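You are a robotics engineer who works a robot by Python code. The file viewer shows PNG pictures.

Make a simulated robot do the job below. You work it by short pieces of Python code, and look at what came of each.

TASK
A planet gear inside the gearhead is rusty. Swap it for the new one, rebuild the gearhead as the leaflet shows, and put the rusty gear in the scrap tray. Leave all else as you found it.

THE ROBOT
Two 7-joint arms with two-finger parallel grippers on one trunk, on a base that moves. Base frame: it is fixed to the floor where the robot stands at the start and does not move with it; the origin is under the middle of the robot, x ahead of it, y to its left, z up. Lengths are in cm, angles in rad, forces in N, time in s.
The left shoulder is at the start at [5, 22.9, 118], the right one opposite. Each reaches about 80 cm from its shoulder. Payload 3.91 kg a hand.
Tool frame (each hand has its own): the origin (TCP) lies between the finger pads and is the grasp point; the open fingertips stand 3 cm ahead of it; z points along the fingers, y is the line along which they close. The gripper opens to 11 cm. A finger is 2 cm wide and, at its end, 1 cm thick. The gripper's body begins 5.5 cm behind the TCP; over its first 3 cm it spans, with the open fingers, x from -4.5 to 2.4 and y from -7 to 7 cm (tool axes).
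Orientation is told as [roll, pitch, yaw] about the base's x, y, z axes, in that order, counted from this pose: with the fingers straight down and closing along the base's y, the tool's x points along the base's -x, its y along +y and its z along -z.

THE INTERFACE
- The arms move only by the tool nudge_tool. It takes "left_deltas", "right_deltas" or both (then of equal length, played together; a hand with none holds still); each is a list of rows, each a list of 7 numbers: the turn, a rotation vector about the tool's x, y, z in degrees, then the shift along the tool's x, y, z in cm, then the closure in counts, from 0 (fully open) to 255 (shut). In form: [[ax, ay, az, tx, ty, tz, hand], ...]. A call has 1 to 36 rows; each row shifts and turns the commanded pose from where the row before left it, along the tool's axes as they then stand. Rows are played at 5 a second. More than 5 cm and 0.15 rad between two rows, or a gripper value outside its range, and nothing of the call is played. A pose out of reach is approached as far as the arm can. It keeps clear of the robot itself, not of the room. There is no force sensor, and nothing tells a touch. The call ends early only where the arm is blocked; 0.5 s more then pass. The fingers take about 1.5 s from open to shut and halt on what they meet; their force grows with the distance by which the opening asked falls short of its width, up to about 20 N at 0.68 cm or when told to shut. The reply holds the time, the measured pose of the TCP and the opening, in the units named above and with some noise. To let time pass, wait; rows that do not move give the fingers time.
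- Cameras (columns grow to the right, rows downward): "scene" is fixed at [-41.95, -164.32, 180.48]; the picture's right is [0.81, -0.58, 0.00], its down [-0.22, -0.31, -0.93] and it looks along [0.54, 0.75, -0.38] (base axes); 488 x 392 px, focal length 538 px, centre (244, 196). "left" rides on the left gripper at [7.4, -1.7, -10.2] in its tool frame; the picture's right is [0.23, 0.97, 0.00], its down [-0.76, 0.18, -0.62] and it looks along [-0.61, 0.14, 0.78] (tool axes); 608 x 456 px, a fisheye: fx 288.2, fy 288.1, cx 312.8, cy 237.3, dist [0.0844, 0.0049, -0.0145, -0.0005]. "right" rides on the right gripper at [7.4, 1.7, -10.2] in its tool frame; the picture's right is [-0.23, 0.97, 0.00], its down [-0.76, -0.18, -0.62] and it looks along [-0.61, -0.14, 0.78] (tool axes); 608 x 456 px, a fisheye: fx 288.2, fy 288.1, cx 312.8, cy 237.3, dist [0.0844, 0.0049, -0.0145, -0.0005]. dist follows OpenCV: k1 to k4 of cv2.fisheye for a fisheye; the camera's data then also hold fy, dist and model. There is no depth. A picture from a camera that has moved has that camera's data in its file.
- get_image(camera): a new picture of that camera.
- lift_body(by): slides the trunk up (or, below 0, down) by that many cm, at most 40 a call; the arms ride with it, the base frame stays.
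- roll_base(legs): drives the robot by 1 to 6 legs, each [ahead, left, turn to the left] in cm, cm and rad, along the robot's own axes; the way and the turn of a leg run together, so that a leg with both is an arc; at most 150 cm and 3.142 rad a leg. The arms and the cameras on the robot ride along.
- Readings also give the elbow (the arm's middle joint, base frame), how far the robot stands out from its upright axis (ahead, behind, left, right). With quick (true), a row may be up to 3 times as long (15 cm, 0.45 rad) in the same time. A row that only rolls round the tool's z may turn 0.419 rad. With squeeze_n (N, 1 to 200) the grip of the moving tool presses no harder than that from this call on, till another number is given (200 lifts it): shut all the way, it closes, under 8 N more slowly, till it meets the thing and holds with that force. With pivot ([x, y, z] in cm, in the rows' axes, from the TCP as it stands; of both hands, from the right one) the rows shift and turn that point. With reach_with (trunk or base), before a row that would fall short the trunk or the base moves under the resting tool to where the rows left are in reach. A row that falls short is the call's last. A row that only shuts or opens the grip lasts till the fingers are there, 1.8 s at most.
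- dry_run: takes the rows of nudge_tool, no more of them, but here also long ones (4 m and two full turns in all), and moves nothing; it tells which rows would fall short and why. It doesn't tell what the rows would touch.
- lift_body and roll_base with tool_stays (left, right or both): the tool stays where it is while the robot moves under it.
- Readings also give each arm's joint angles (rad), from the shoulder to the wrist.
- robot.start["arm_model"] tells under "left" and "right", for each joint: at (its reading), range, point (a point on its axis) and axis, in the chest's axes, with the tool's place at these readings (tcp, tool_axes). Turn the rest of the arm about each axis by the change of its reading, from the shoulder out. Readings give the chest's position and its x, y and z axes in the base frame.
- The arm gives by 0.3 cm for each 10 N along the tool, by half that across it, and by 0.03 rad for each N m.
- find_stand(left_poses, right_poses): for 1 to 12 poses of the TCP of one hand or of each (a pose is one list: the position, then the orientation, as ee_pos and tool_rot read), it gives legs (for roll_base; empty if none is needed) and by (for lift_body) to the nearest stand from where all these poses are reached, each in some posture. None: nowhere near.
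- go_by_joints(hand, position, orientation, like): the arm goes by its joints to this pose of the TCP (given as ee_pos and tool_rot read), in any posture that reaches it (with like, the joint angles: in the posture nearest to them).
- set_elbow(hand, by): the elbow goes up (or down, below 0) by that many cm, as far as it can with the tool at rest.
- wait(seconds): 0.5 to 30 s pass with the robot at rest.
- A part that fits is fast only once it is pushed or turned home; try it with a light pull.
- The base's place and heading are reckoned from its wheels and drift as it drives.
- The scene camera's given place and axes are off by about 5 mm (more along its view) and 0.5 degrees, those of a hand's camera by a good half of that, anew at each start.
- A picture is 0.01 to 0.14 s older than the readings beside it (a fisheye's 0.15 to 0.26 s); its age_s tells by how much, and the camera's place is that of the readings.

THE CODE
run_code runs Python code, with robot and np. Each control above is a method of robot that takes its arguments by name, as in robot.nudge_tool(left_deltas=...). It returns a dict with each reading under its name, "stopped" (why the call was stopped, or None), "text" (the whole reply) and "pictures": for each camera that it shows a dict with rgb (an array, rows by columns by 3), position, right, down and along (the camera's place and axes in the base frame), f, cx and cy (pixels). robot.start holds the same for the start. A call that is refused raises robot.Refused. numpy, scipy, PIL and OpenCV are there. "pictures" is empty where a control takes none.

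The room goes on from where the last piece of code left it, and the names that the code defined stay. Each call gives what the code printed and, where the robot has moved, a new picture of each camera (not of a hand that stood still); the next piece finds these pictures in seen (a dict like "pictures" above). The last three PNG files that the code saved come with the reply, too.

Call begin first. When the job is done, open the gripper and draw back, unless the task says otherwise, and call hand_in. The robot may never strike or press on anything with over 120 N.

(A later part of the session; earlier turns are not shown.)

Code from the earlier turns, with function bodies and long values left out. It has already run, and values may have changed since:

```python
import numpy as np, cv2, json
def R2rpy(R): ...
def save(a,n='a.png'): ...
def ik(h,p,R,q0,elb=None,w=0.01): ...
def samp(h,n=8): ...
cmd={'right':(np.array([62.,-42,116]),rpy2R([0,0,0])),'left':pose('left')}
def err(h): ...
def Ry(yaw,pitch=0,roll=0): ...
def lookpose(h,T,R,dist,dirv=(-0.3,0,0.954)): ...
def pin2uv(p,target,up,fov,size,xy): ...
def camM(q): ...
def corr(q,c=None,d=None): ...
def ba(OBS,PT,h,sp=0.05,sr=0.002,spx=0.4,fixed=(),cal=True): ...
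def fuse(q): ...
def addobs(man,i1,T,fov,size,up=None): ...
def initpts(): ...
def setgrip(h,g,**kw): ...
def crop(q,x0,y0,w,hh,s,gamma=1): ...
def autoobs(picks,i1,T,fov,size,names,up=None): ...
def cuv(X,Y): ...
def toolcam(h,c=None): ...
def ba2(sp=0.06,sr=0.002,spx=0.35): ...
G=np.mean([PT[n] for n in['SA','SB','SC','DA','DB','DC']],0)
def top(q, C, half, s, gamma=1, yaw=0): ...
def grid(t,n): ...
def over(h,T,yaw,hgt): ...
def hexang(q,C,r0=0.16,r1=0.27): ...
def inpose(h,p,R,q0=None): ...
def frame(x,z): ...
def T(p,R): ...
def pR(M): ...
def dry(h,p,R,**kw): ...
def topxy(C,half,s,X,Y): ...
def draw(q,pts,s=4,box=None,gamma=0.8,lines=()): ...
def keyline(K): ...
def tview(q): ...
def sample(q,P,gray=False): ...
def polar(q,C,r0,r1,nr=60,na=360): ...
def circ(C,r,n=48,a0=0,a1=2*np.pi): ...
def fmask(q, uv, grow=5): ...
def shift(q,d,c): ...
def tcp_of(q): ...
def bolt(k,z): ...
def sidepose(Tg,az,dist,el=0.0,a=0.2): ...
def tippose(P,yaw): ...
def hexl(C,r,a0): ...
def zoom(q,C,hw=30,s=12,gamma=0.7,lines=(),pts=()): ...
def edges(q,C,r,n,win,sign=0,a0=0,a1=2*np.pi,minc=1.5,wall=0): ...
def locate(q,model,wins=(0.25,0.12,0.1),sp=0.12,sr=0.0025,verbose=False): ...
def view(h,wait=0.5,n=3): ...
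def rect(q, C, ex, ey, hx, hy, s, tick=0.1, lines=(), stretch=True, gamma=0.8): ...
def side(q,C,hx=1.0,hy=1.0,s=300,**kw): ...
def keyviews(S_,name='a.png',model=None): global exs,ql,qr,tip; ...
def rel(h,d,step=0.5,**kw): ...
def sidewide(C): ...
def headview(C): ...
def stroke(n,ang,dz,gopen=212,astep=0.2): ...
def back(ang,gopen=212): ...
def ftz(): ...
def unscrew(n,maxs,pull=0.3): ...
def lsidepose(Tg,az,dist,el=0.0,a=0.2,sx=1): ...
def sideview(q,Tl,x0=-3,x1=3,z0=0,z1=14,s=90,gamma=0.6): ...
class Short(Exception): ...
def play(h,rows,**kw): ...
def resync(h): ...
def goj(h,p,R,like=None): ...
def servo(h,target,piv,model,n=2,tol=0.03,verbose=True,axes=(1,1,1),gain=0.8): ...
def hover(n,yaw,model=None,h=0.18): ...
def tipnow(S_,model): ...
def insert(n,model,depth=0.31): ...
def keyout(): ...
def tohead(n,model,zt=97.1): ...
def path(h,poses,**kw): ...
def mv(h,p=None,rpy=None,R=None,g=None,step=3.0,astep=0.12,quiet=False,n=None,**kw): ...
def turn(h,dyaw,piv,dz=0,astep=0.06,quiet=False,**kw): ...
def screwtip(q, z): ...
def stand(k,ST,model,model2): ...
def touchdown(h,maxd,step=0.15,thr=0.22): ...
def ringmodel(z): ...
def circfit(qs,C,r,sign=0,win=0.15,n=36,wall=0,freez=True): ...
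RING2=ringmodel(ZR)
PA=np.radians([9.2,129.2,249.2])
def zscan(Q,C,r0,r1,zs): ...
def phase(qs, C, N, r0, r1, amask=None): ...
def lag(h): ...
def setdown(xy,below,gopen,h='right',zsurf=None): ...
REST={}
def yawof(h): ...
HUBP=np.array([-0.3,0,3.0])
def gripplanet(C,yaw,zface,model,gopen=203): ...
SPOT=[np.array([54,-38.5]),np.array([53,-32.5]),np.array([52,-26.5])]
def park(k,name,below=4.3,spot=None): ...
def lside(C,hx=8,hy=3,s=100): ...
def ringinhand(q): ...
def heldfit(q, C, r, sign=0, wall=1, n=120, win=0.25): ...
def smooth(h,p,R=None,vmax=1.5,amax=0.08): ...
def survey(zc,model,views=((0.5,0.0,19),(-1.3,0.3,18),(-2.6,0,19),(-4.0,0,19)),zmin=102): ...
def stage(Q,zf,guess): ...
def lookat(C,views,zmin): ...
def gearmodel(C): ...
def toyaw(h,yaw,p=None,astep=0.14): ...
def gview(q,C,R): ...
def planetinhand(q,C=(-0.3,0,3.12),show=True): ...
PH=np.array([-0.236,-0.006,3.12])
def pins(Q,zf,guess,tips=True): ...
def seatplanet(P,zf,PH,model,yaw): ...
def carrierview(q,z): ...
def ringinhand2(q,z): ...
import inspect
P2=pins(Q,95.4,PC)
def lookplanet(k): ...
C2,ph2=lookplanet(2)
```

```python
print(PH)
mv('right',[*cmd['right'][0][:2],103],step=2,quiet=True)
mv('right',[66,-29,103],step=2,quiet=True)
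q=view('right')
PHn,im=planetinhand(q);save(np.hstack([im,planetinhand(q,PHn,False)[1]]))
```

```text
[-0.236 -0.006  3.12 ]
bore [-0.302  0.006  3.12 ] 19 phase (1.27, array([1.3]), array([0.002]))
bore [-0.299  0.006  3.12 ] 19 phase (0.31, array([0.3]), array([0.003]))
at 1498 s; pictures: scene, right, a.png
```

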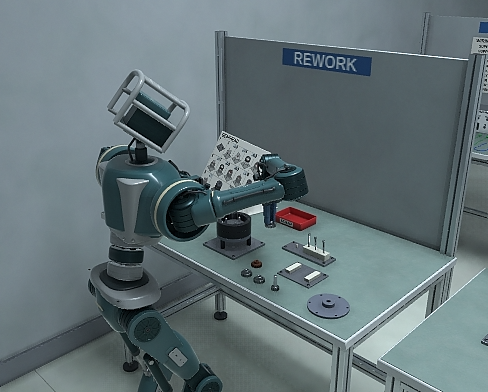

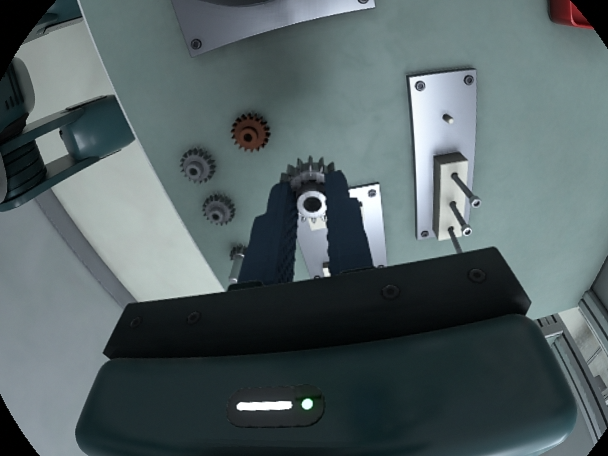

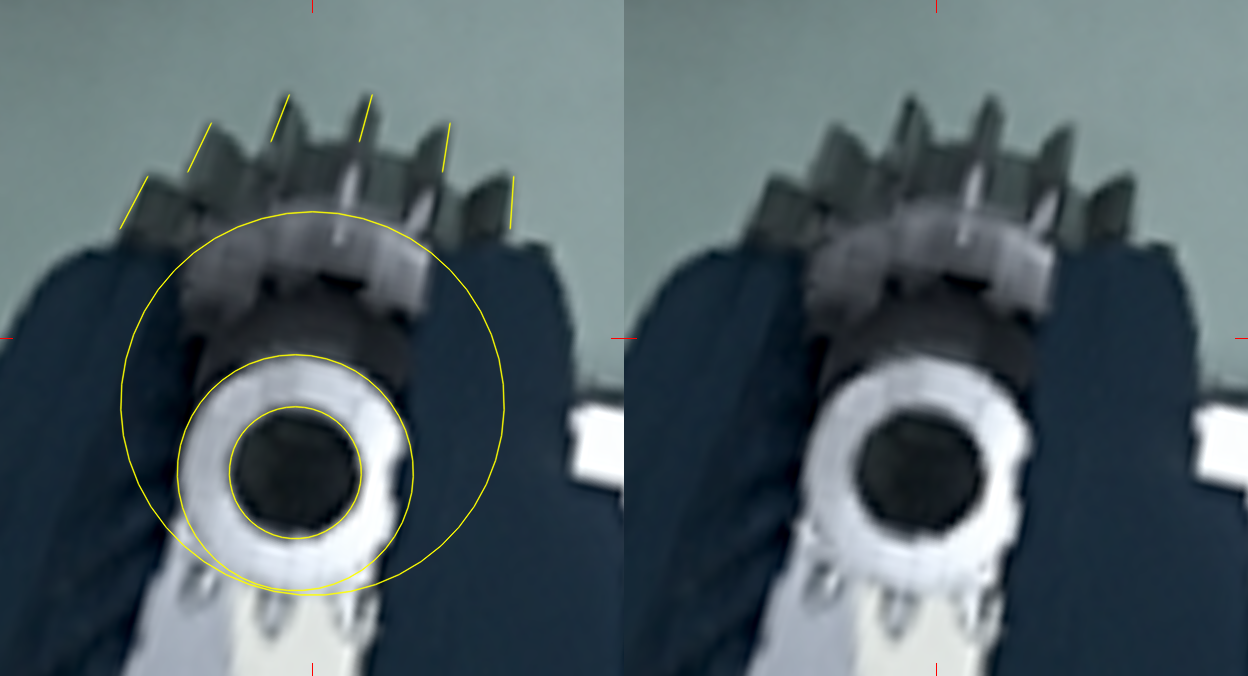

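```python
def meshyaw(P,k):
    t=np.array(G[:2])+4.8*np.array([np.cos(PA[k]),np.sin(PA[k])])-P[:2];return np.arctan2(t[1],t[0])
y2=meshyaw(P2[2],2);print(np.degrees(y2))
PH=PHn.copy()
mv('right',[64,-22,106],step=2,quiet=True)
toyaw('right',y2,[P2[2][0],P2[2][1],106])
h=seatplanet(P2[2],95.4,PH,RING2,y2);print(h)
```

```text
-108.34980876010377
servo err [-0.02   0.081 -0.084]
servo err [ 0.108 -0.002  0.024]
servo err [0.131 0.002 0.082]
servo err [-0.011  0.048  0.052]
servo err [-0.076 -0.024  0.013]
servo err [ 0.023 -0.027 -0.031]
yaw seen -108.31
aim 1.9 off [ 0.046 -0.033 -0.037] w 1.72
aim 1.5 off [0.031 0.01  0.026] w 1.72
aim 1.0 off [-0.003  0.012  0.003] w 1.72
aim 0.5 off [ 0.021  0.032 -0.037] w 1.72
aim 0.08 off [-0.005  0.083  0.013] w 1.72
0.09315132168740263
at 1518 s; pictures: scene, right, a.png
```

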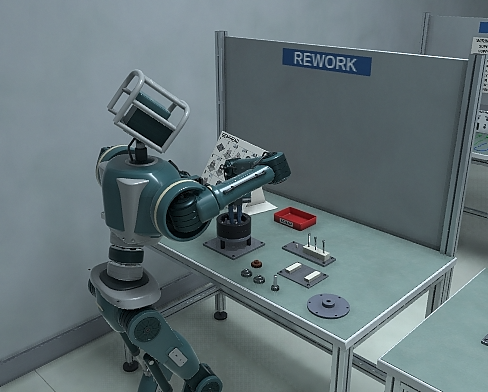

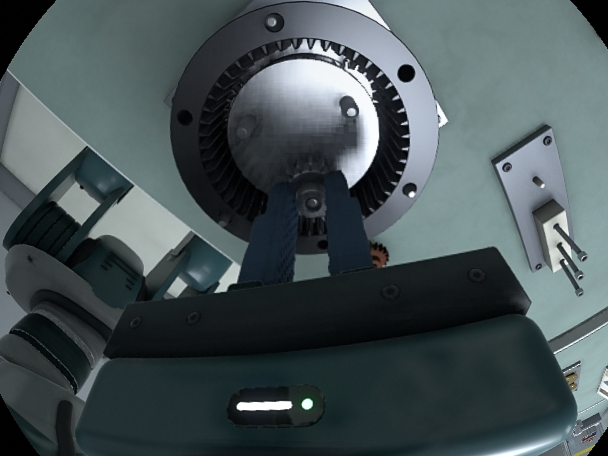

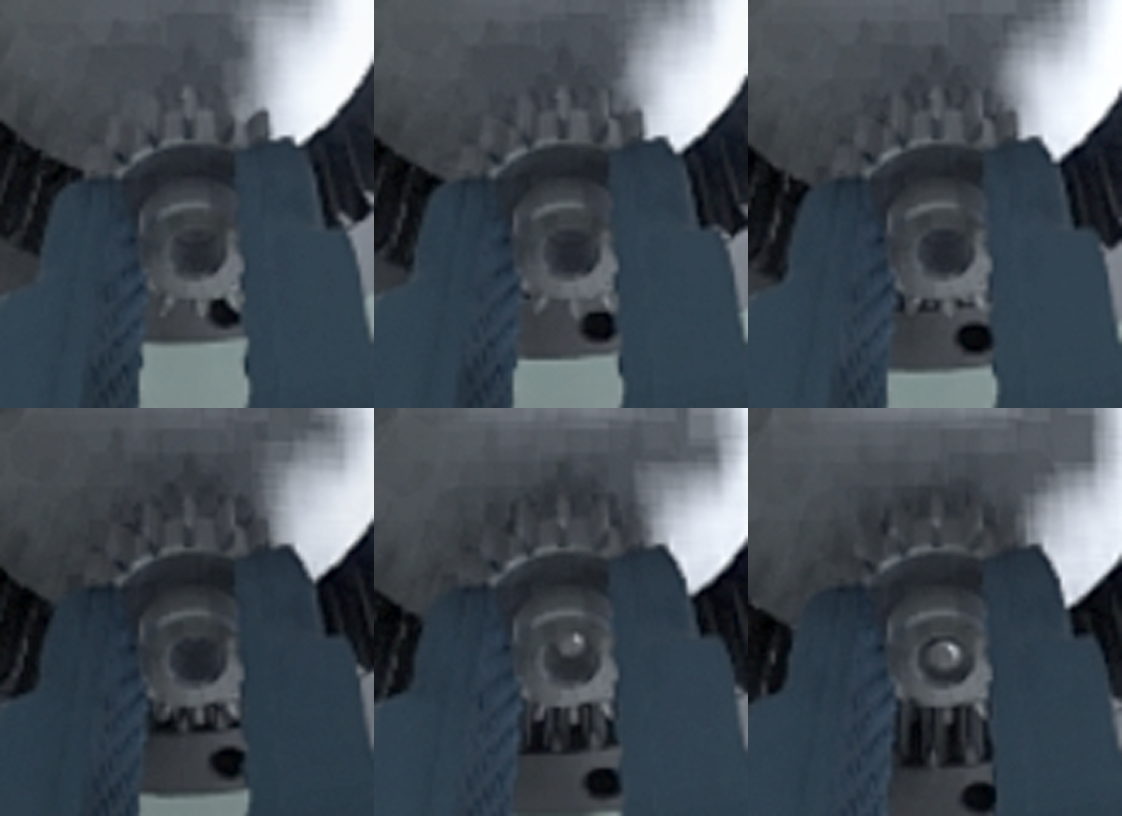

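```python
def letgo():
    rel('right',[0,0,-0.12],step=0.06,quiet=True);print('lag',lag('right'))
    setgrip('right',203);q1=view('right')
    rel('right',[0,0,1.2],step=0.2,quiet=True);rel('right',[0,0,4.5],step=1,quiet=True);q2=view('right')
    save(np.hstack([crop(q1,200,60,220,200,3,0.7),crop(q2,200,60,220,200,3,0.7)]),'b.png')
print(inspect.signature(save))
letgo()
C1,ph1=lookplanet(1)
```

```text
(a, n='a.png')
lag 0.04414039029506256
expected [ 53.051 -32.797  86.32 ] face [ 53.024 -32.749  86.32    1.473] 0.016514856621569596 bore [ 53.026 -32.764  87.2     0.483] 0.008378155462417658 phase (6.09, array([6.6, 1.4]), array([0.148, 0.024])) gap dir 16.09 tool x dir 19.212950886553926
at 1530 s; pictures: scene, right, b.png, a.png
```

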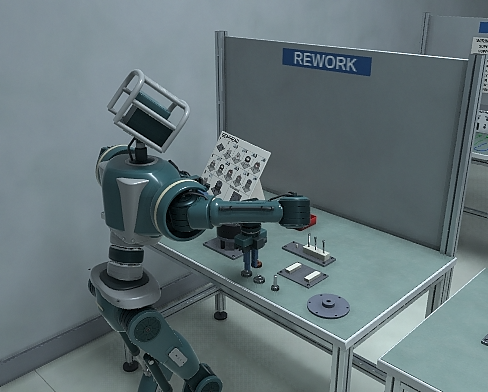

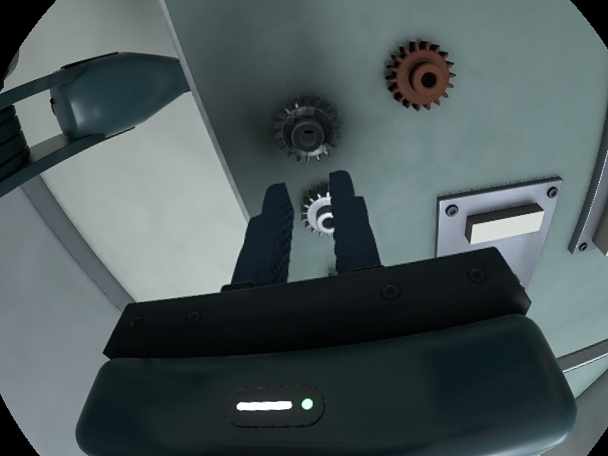

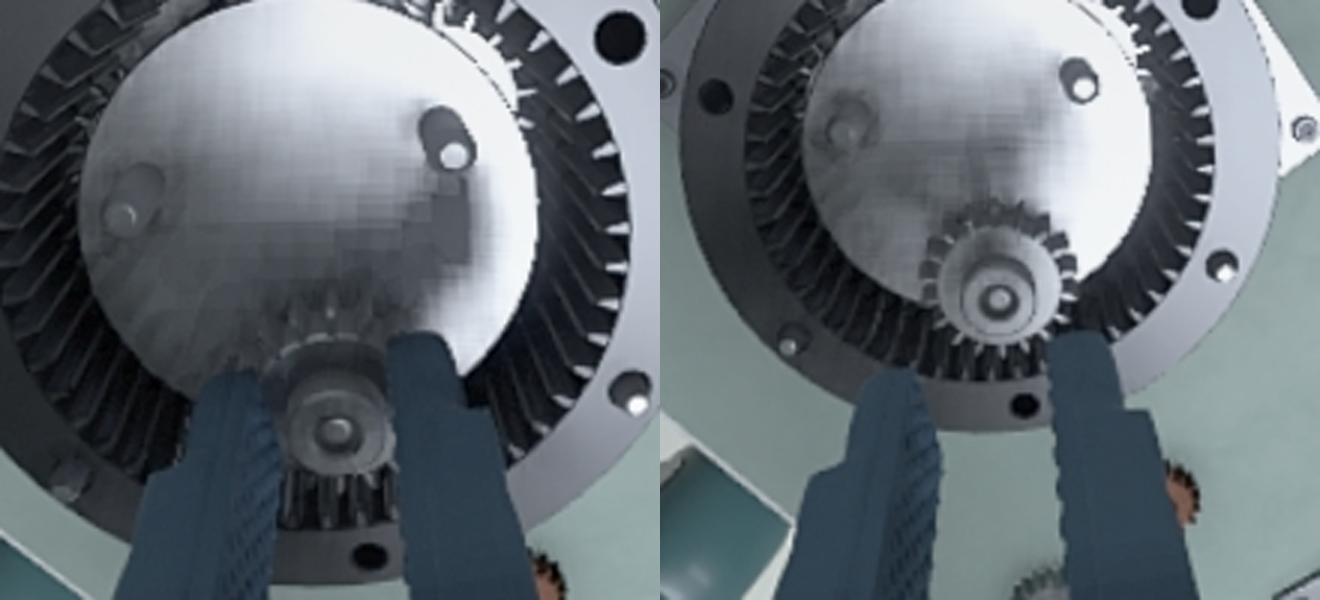

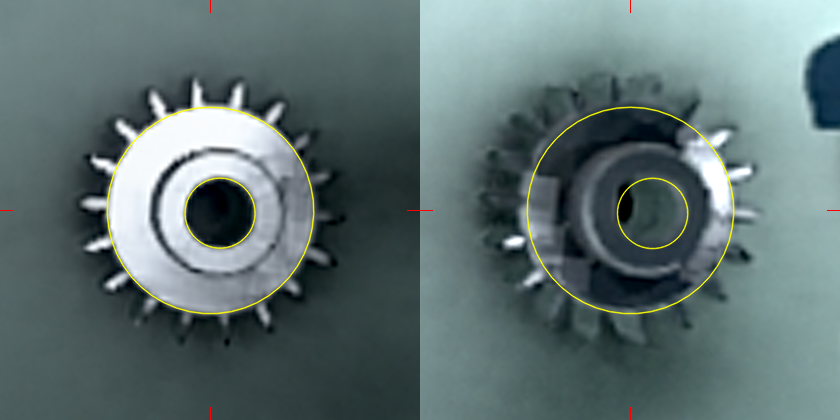

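```python
gripplanet(C1,-1.41-np.radians(2.6),86.32,gearmodel(C1))
mv('right',[*cmd['right'][0][:2],103],step=2,quiet=True)
mv('right',[66,-29,103],step=2,quiet=True)
q=view('right')
PHn,im=planetinhand(q);save(np.hstack([im,planetinhand(q,PHn,False)[1]]),'b.png')
```

```text
servo err [-0.13   0.021 -0.011]
servo err [-0.037 -0.057 -0.002]
servo err [0.021 0.05  0.01 ]
servo err [0.129 0.094 0.024]
servo err [ 0.071 -0.026 -0.13 ]
w 1.61
(array([ 0.059,  0.038, -0.047]), array([-0.   , -0.004,  0.   ]))
bore [-0.338 -0.023  3.12 ] 15 phase (1.66, array([1.7]), array([0.078]))
bore [-0.34 -0.02  3.12] 14 phase (1.72, array([1.7]), array([0.076]))
at 1551 s; pictures: scene, right, a.png, b.png
```

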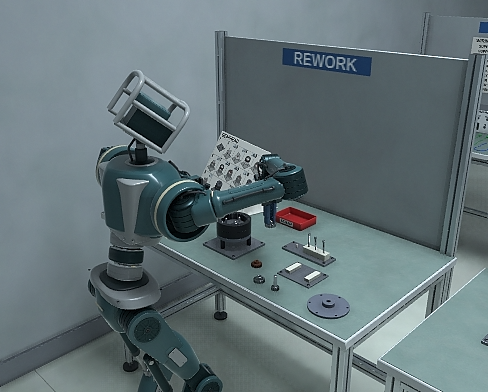

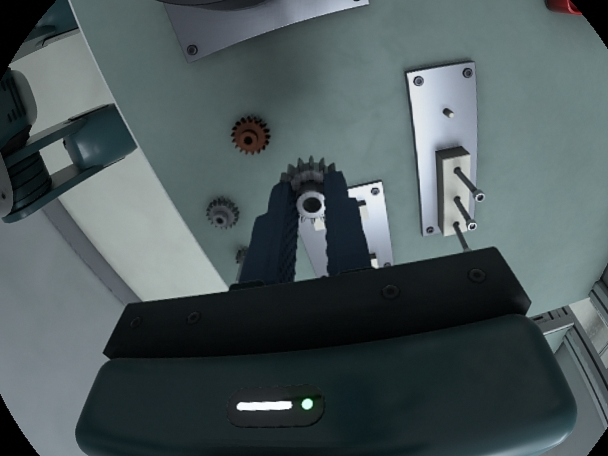

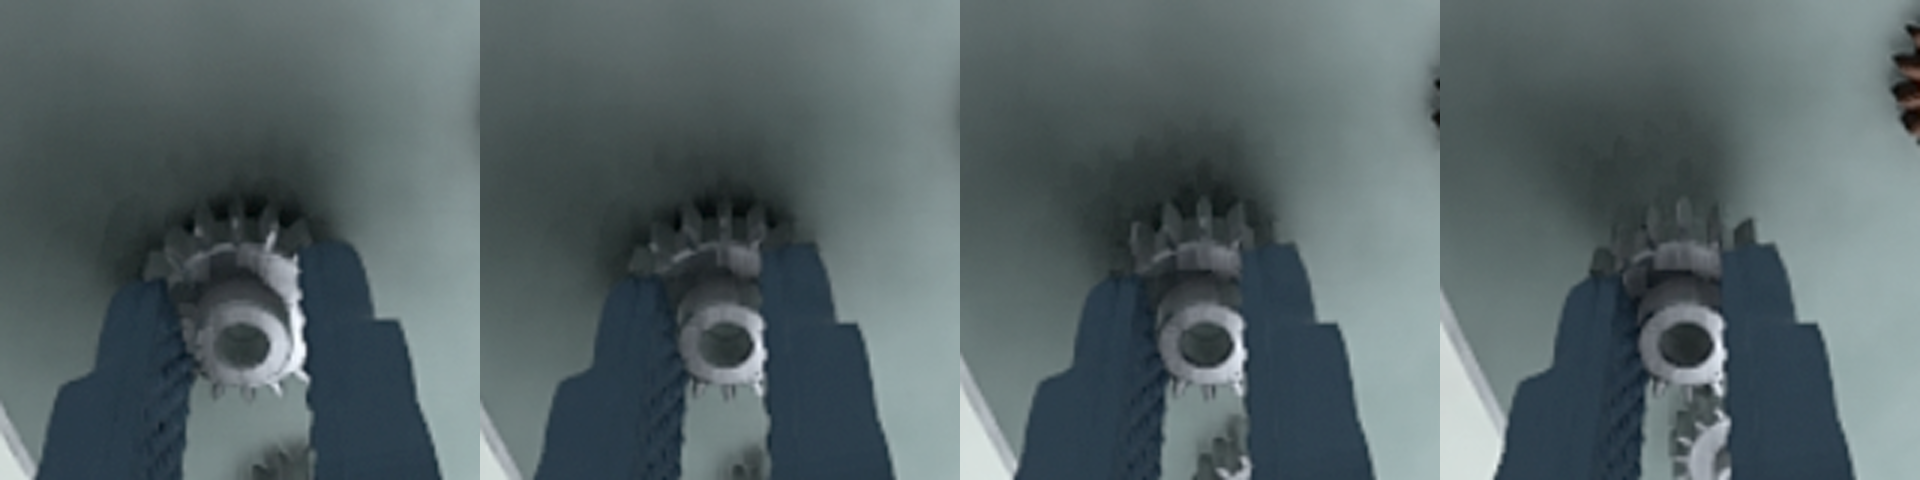

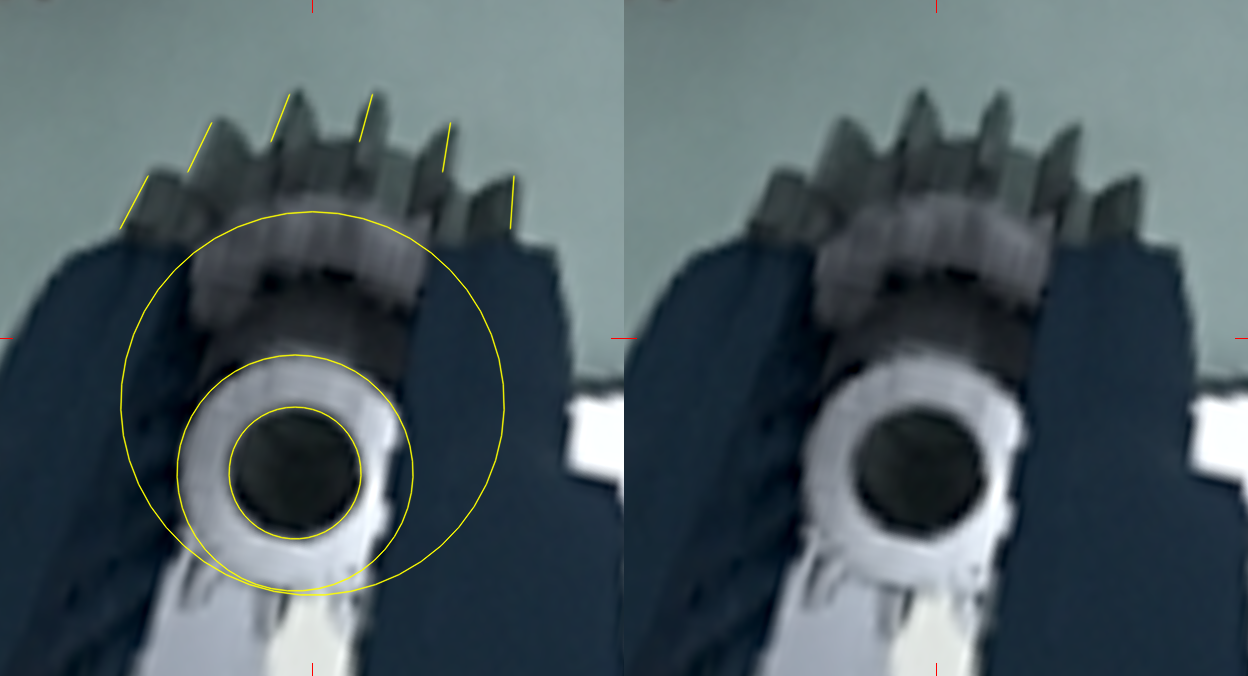

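```python
PH=np.array([-0.32,-0.008,3.12])
mv('right',[64,-22,106],step=2,quiet=True)
Q=survey(95.4,RING2,views=((-1.3,0.3,19),(-2.6,0,20),(-4.0,0,20)),zmin=104)
P2b=pins(Q,95.4,P2)
save(grid([rect(q,np.array([G[0],G[1],96.03]),np.array([0,-1.,0]),np.array([-1.,0,0]),7,7,35,lines=[circ(p,0.22) for p in P2b]) for q in Q],3),'b.png')
y1=meshyaw(P2b[1],1)-2*np.pi+np.radians(1.2);print(np.degrees(y1))
```

```text
pin [ 65.204 -11.435  96.1     0.22 ] angle 8.60 r 2.889 0.011
pin [60.367 -9.574 96.1    0.237] angle 130.82 r 3.030 0.012
pin [ 61.172 -14.67   96.1     0.236] angle -112.76 r 3.040 0.012
-232.37585117603606
at 1560 s; pictures: scene, right, b.png
```

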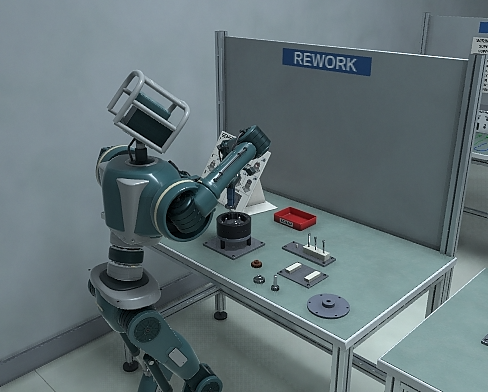

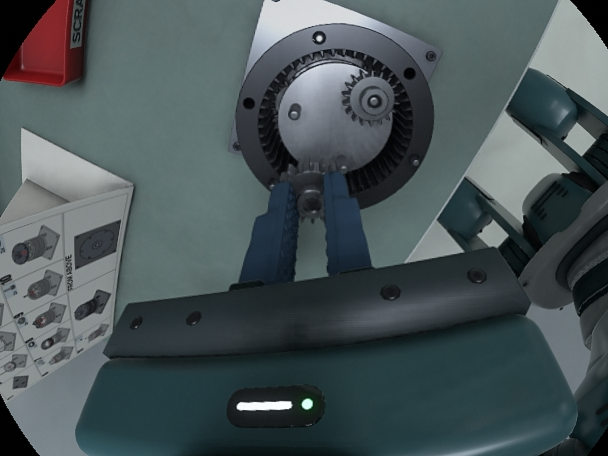

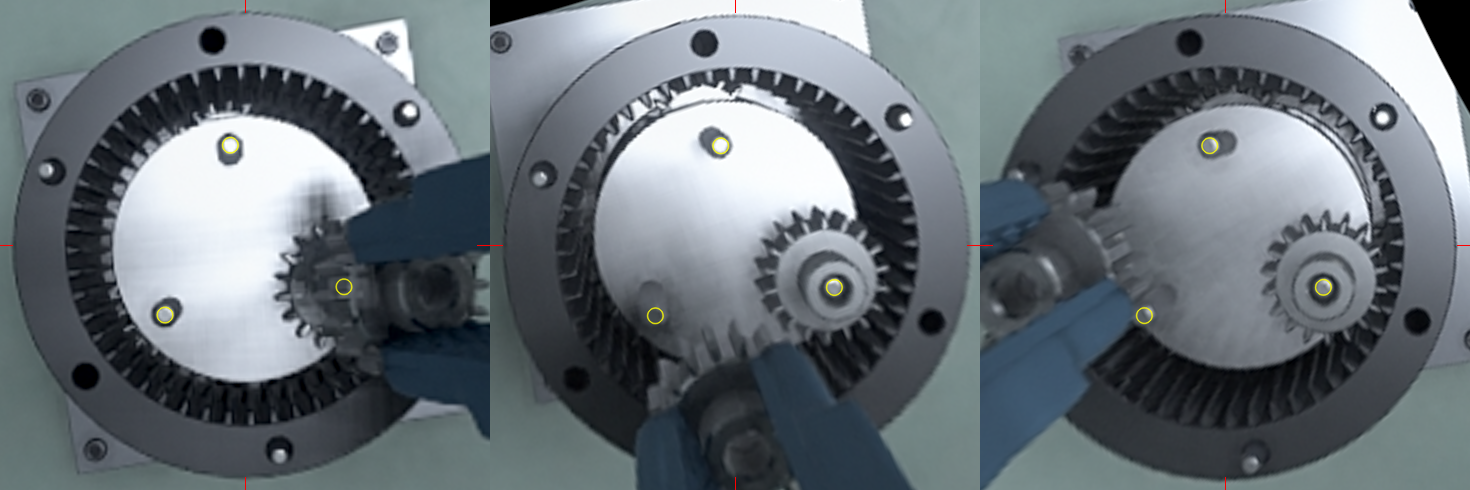

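```python
toyaw('right',y1,[P2b[1][0],P2b[1][1],106])
h=seatplanet(P2b[1],95.4,PH,RING2,y1);print(h)
```

```text
servo err [-0.018  0.201 -0.025]
servo err [ 0.105 -0.002 -0.03 ]
servo err [ 0.074 -0.065  0.027]
servo err [-0.016  0.005  0.003]
yaw seen 127.62
aim 1.9 off [ 0.038  0.034 -0.013] w 1.61
aim 1.5 off [-0.03   0.031 -0.024] w 1.61
aim 1.0 off [-0.029 -0.062 -0.038] w 1.61
aim 0.5 off [-0.019 -0.05   0.1  ] w 1.61
aim 0.08 off [ 0.006  0.037 -0.033] w 1.61
0.04720173003417642
at 1576 s; pictures: scene, right, a.png
```

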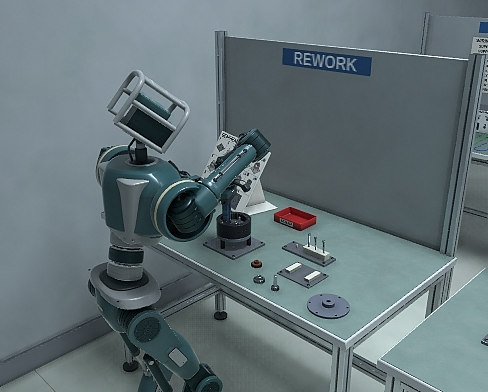

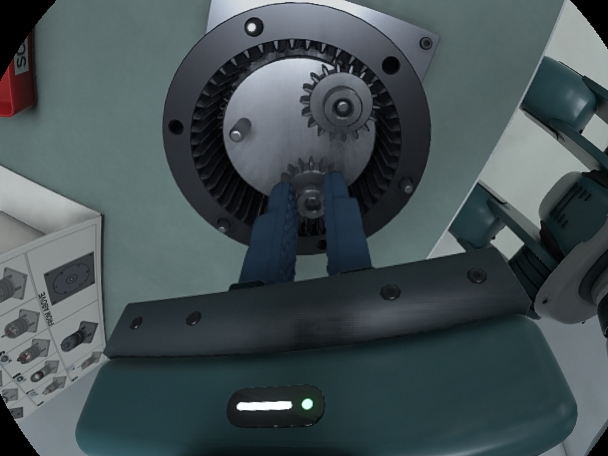

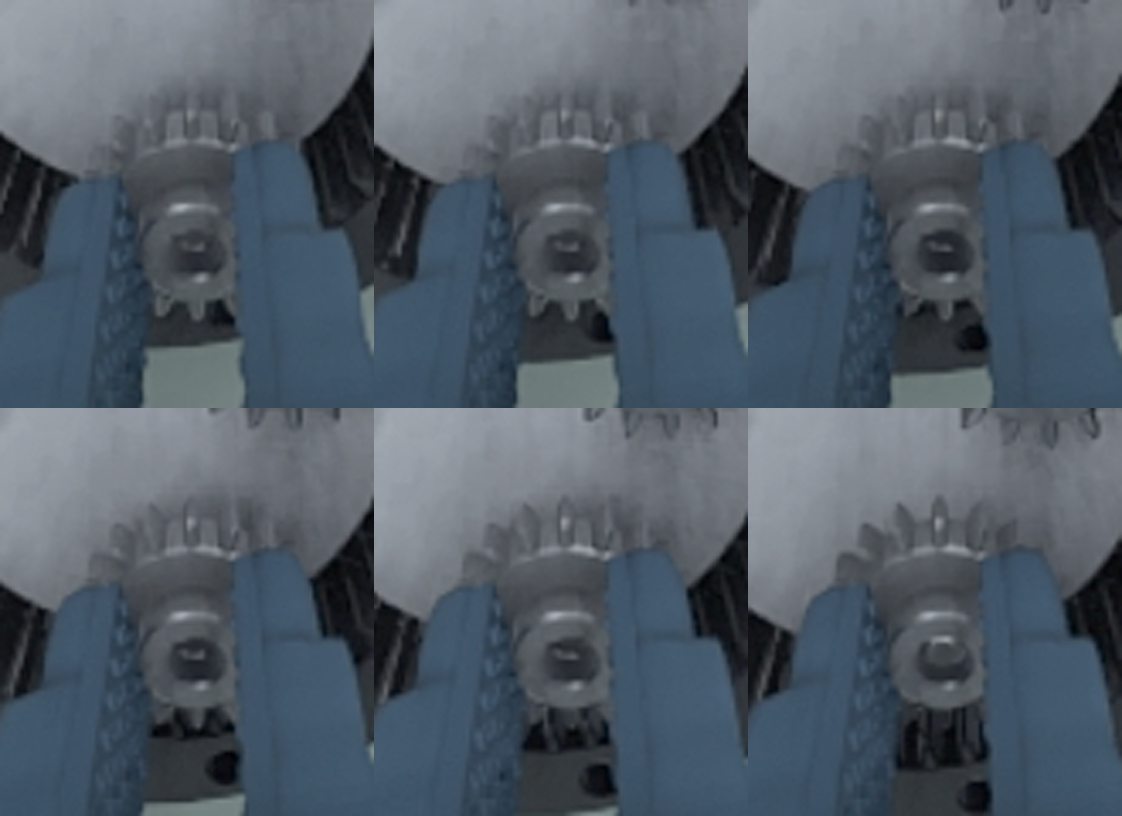

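```python
letgo()
C0,ph0=lookplanet(0)
```

```text
lag -0.007716251608336222
expected [ 54.046 -38.797  86.32 ] face [ 54.097 -38.712  86.32    1.475] 0.018561345459786716 bore [ 54.095 -38.731  87.2     0.478] 0.013484251174405937 phase (9.66, array([ 9.2, 14.2]), array([0.167, 0.022])) gap dir 19.66 tool x dir 19.212950886553926
at 1591 s; pictures: scene, right, b.png, a.png
```

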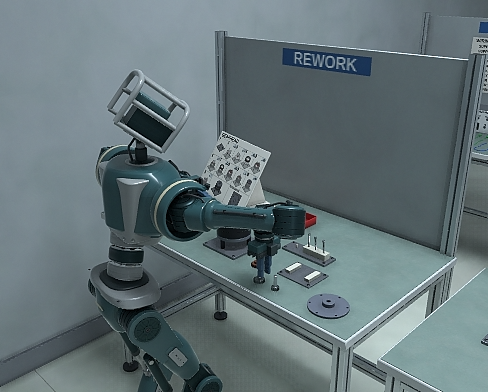

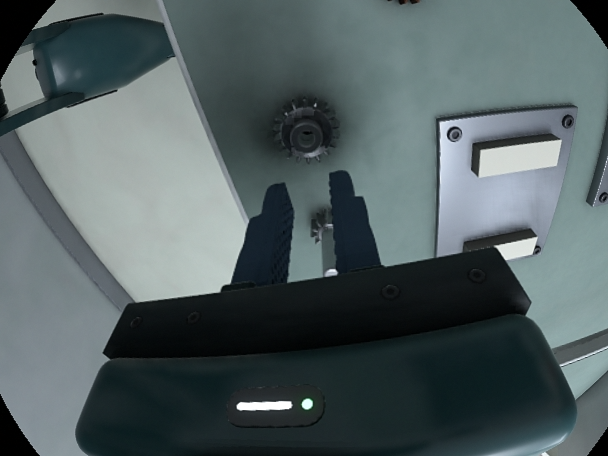

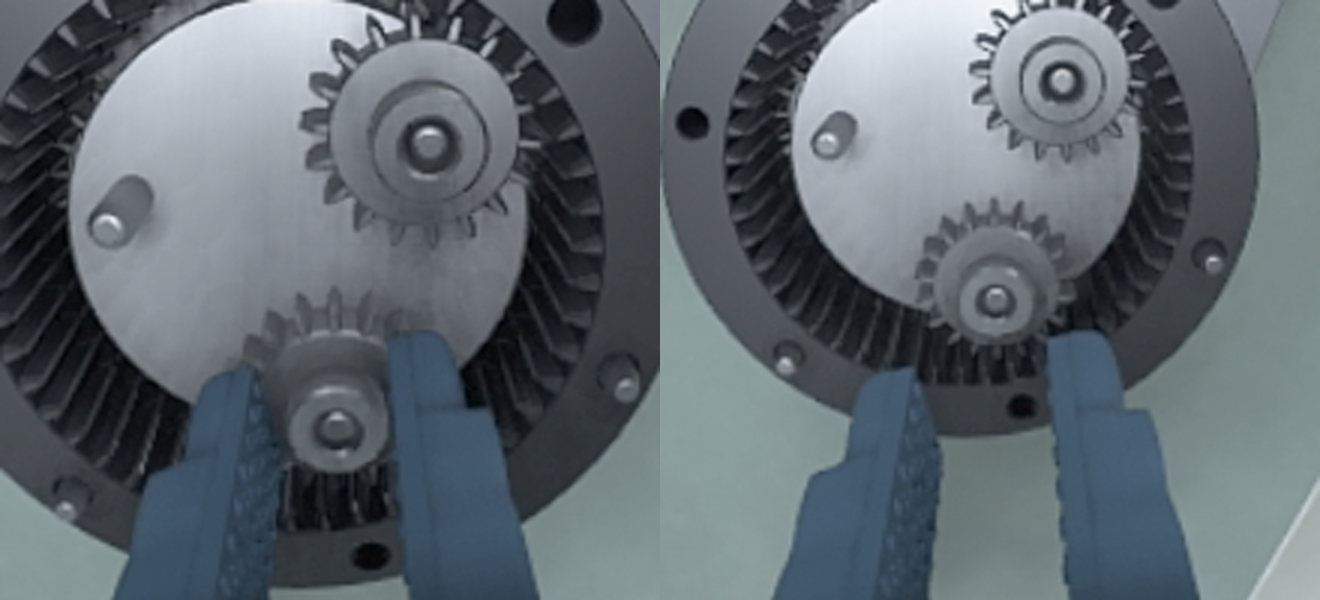

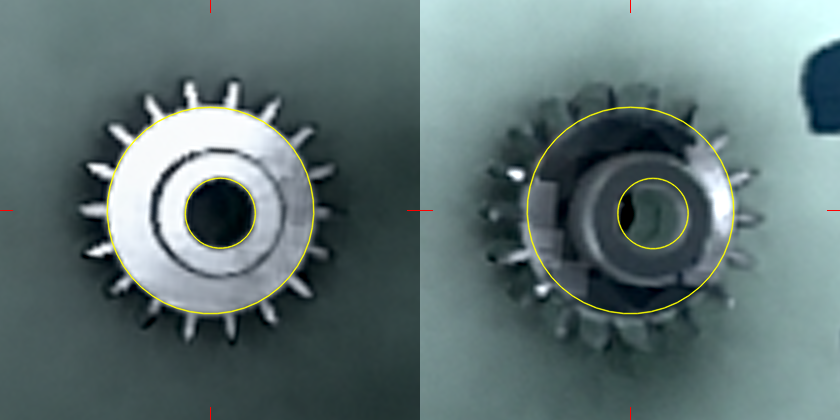

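```python
rel('right',[0,1.5,3],step=1.5,quiet=True)
gripplanet(C0,-1.41,86.32,gearmodel(C0))
mv('right',[*cmd['right'][0][:2],103],step=2,quiet=True)
mv('right',[66,-29,103],step=2,quiet=True)
q=view('right')
PHn,im=planetinhand(q);save(np.hstack([im,planetinhand(q,PHn,False)[1]]),'b.png')
```

```text
servo err [ 0.217  0.032 -0.034]
servo err [ 0.057 -0.024 -0.033]
servo err [ 0.058 -0.021 -0.027]
servo err [-0.098 -0.141  0.074]
servo err [ 0.031  0.028 -0.022]
w 1.69
(array([ 0.039, -0.003, -0.142]), array([ 0.002, -0.002,  0.002]))
bore [-0.336 -0.016  3.12 ] 19 phase (19.81, array([19.8]), array([0.079]))
bore [-0.341 -0.012  3.12 ] 18 phase (19.8, array([19.8]), array([0.081]))
at 1613 s; pictures: scene, right, a.png, b.png
```

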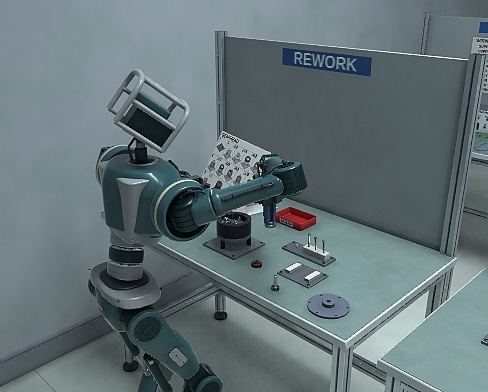

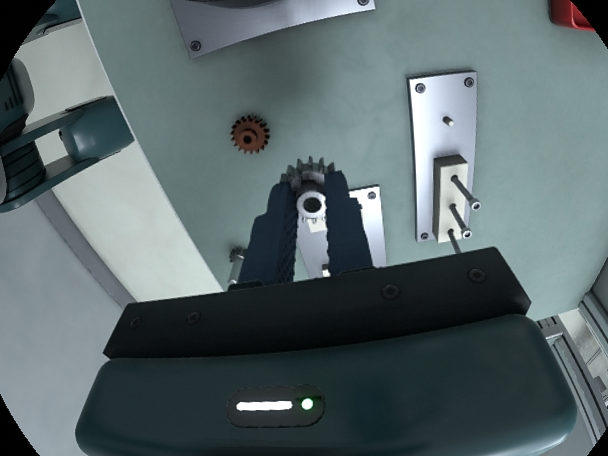

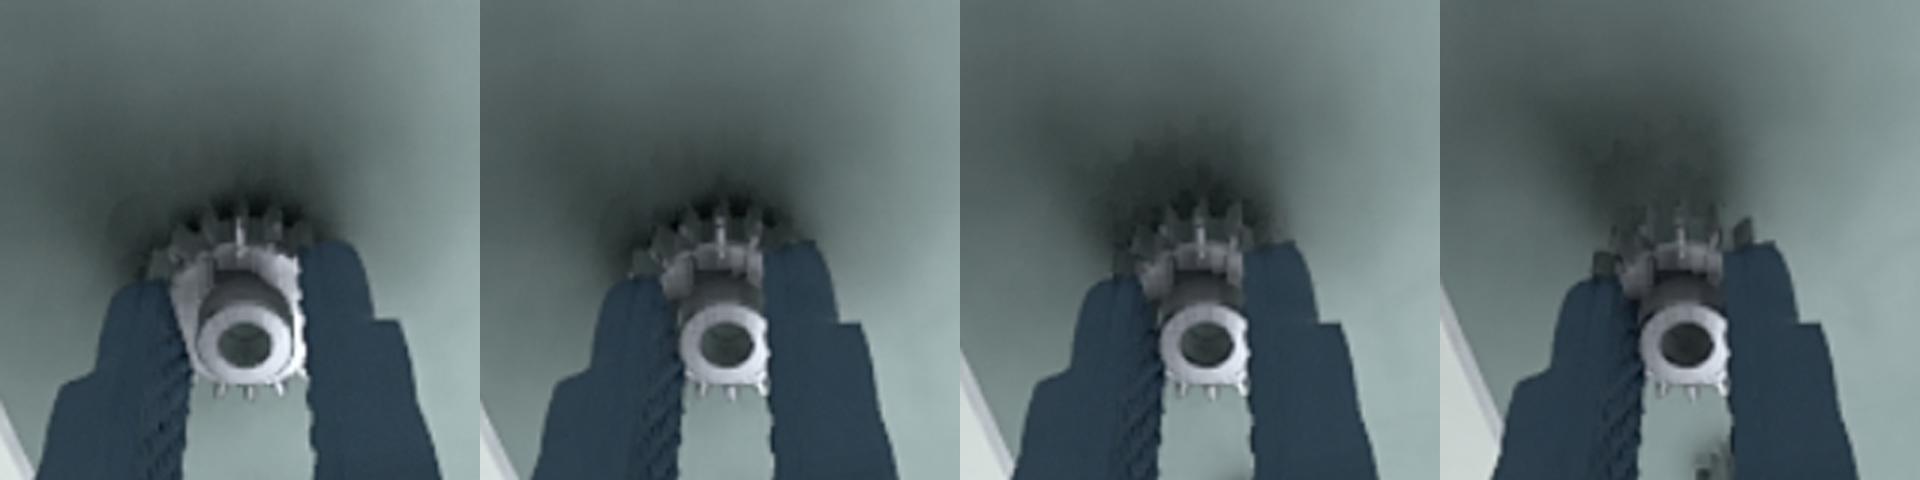

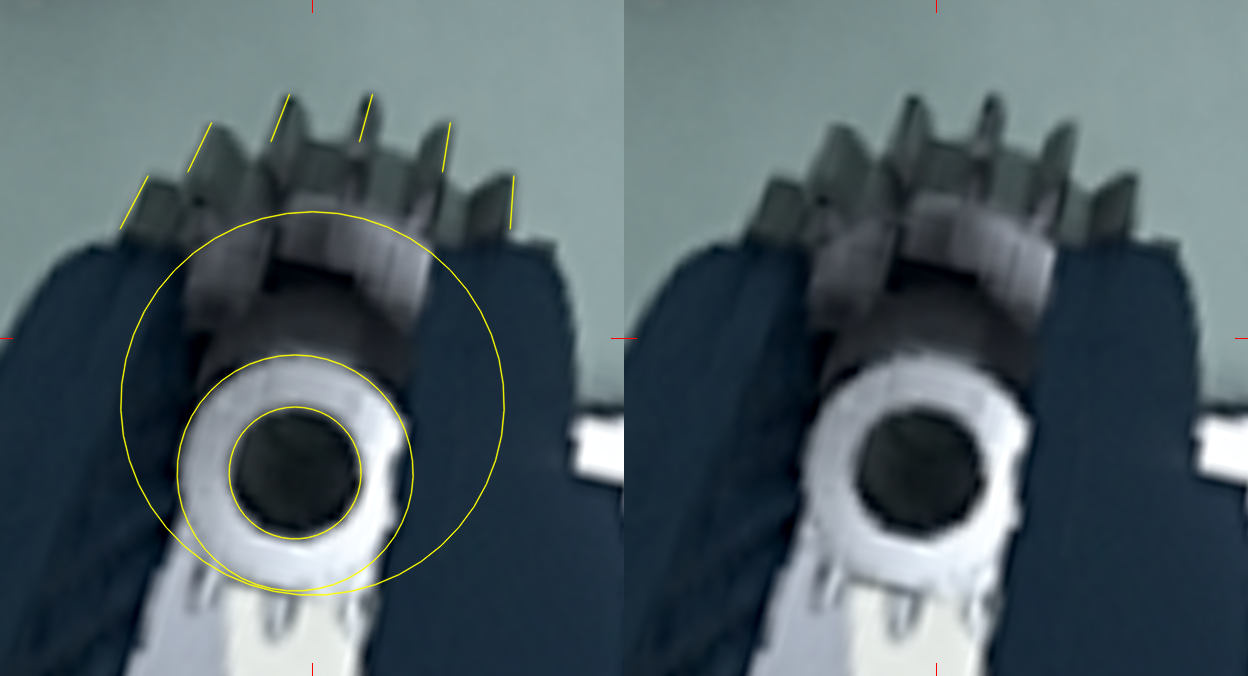

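```python
PH=np.array([-0.335,-0.012,3.12])
mv('right',[64,-22,106],step=2,quiet=True)
Q=survey(95.4,RING2,views=((-1.3,0.3,19),(-2.6,0,20)),zmin=104)
P2c=pins(Q,95.4,P2b)
y0=meshyaw(P2c[0],0);print(np.degrees(y0))
assert np.linalg.norm(P2c[0][:2]-P2b[0][:2])<0.2
toyaw('right',y0,[P2c[0][0],P2c[0][1],106])
h=seatplanet(P2c[0],95.4,PH,RING2,y0);print(h)
```

```text
pin [ 65.239 -11.475  96.1     0.211] angle 7.71 r 2.918 0.009
pin [60.398 -9.64  96.1    0.24 ] angle 131.20 r 2.960 0.011
pin [ 61.243 -14.712  96.1     0.24 ] angle -111.23 r 3.052 0.011
11.499389364566886
servo err [ 0.093  0.028 -0.113]
servo err [0.097 0.035 0.068]
servo err [0.056 0.061 0.042]
servo err [ 0.001 -0.03   0.007]
yaw seen 11.44
aim 1.9 off [-0.069  0.047  0.058] w 1.69
aim 1.5 off [-0.018  0.05  -0.039] w 1.69
aim 1.0 off [-0.032  0.018  0.077] w 1.69
aim 0.5 off [ 0.019  0.003 -0.051] w 1.69
aim 0.08 off [-0.011 -0.029 -0.033] w 1.69
0.046740192956180523
at 1639 s; pictures: scene, right, a.png
```

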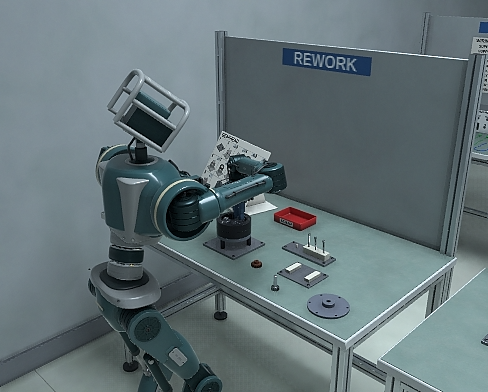

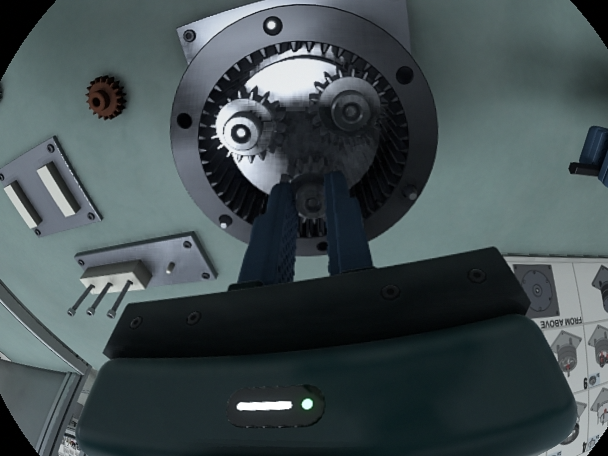

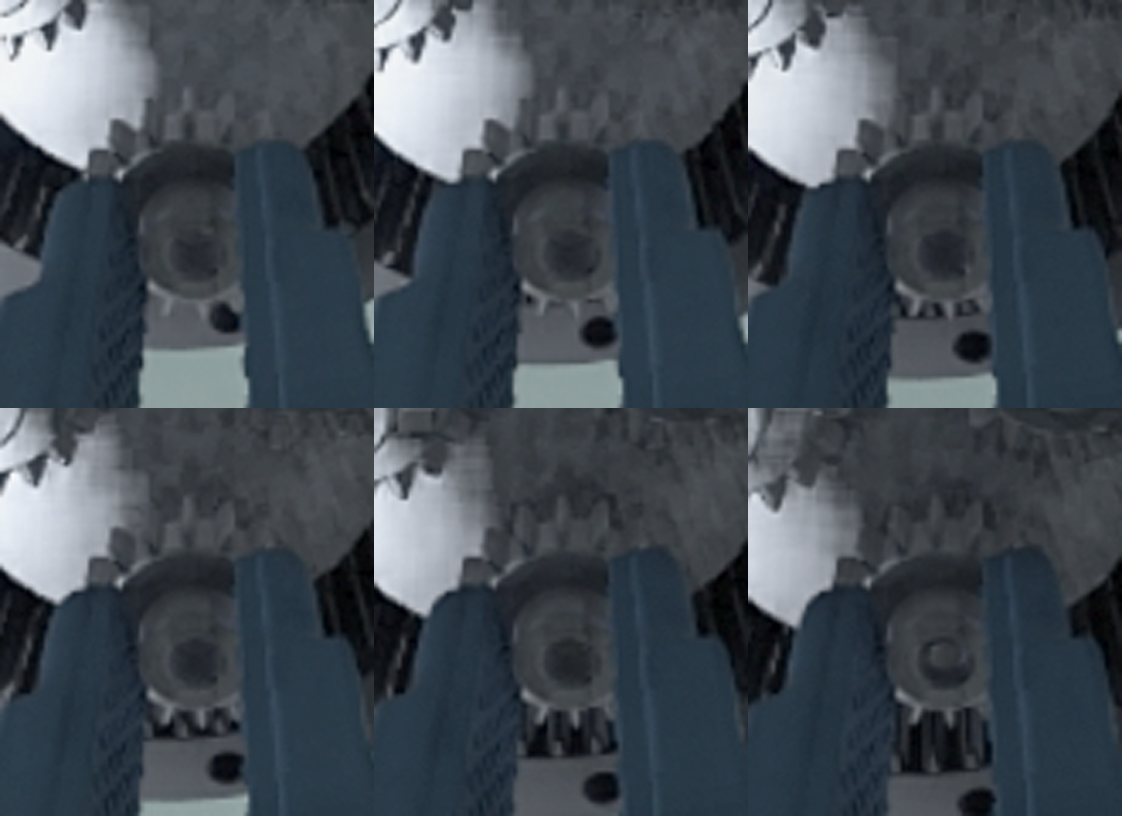

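```python
letgo()
Q=survey(95.4,RING2)
S2=stage(Q,95.4,P2c)
save(grid([rect(q,np.array([G[0],G[1],95.4]),np.array([0,-1.,0]),np.array([-1.,0,0]),5.5,5.5,70) for q in Q],2))
```

```text
lag -0.01931233897575879
gear [ 65.235 -11.502  95.379   1.477] pin [ 65.239 -11.507  96.076   0.226] angle 7.11 r 2.913 phase (1.25, array([0.1, 2.3, 0.3, 2.2]), array([0.253, 0.263, 0.107, 0.113]))
gear [60.401 -9.59  95.388  1.475] pin [60.4   -9.613 96.123  0.259] angle 130.83 r 2.979 phase (15.58, array([16.1, 14.7, 14.8, 17.1]), array([0.143, 0.168, 0.079, 0.09 ]))
gear [ 61.198 -14.716  95.355   1.473] pin [ 61.205 -14.751  96.036   0.22 ] angle -111.62 r 3.103 phase (1.22, array([ 1. , 17.8,  1.7,  1.7]), array([0.221, 0.05 , 0.256, 0.163]))
at 1655 s; pictures: scene, right, b.png, a.png
```

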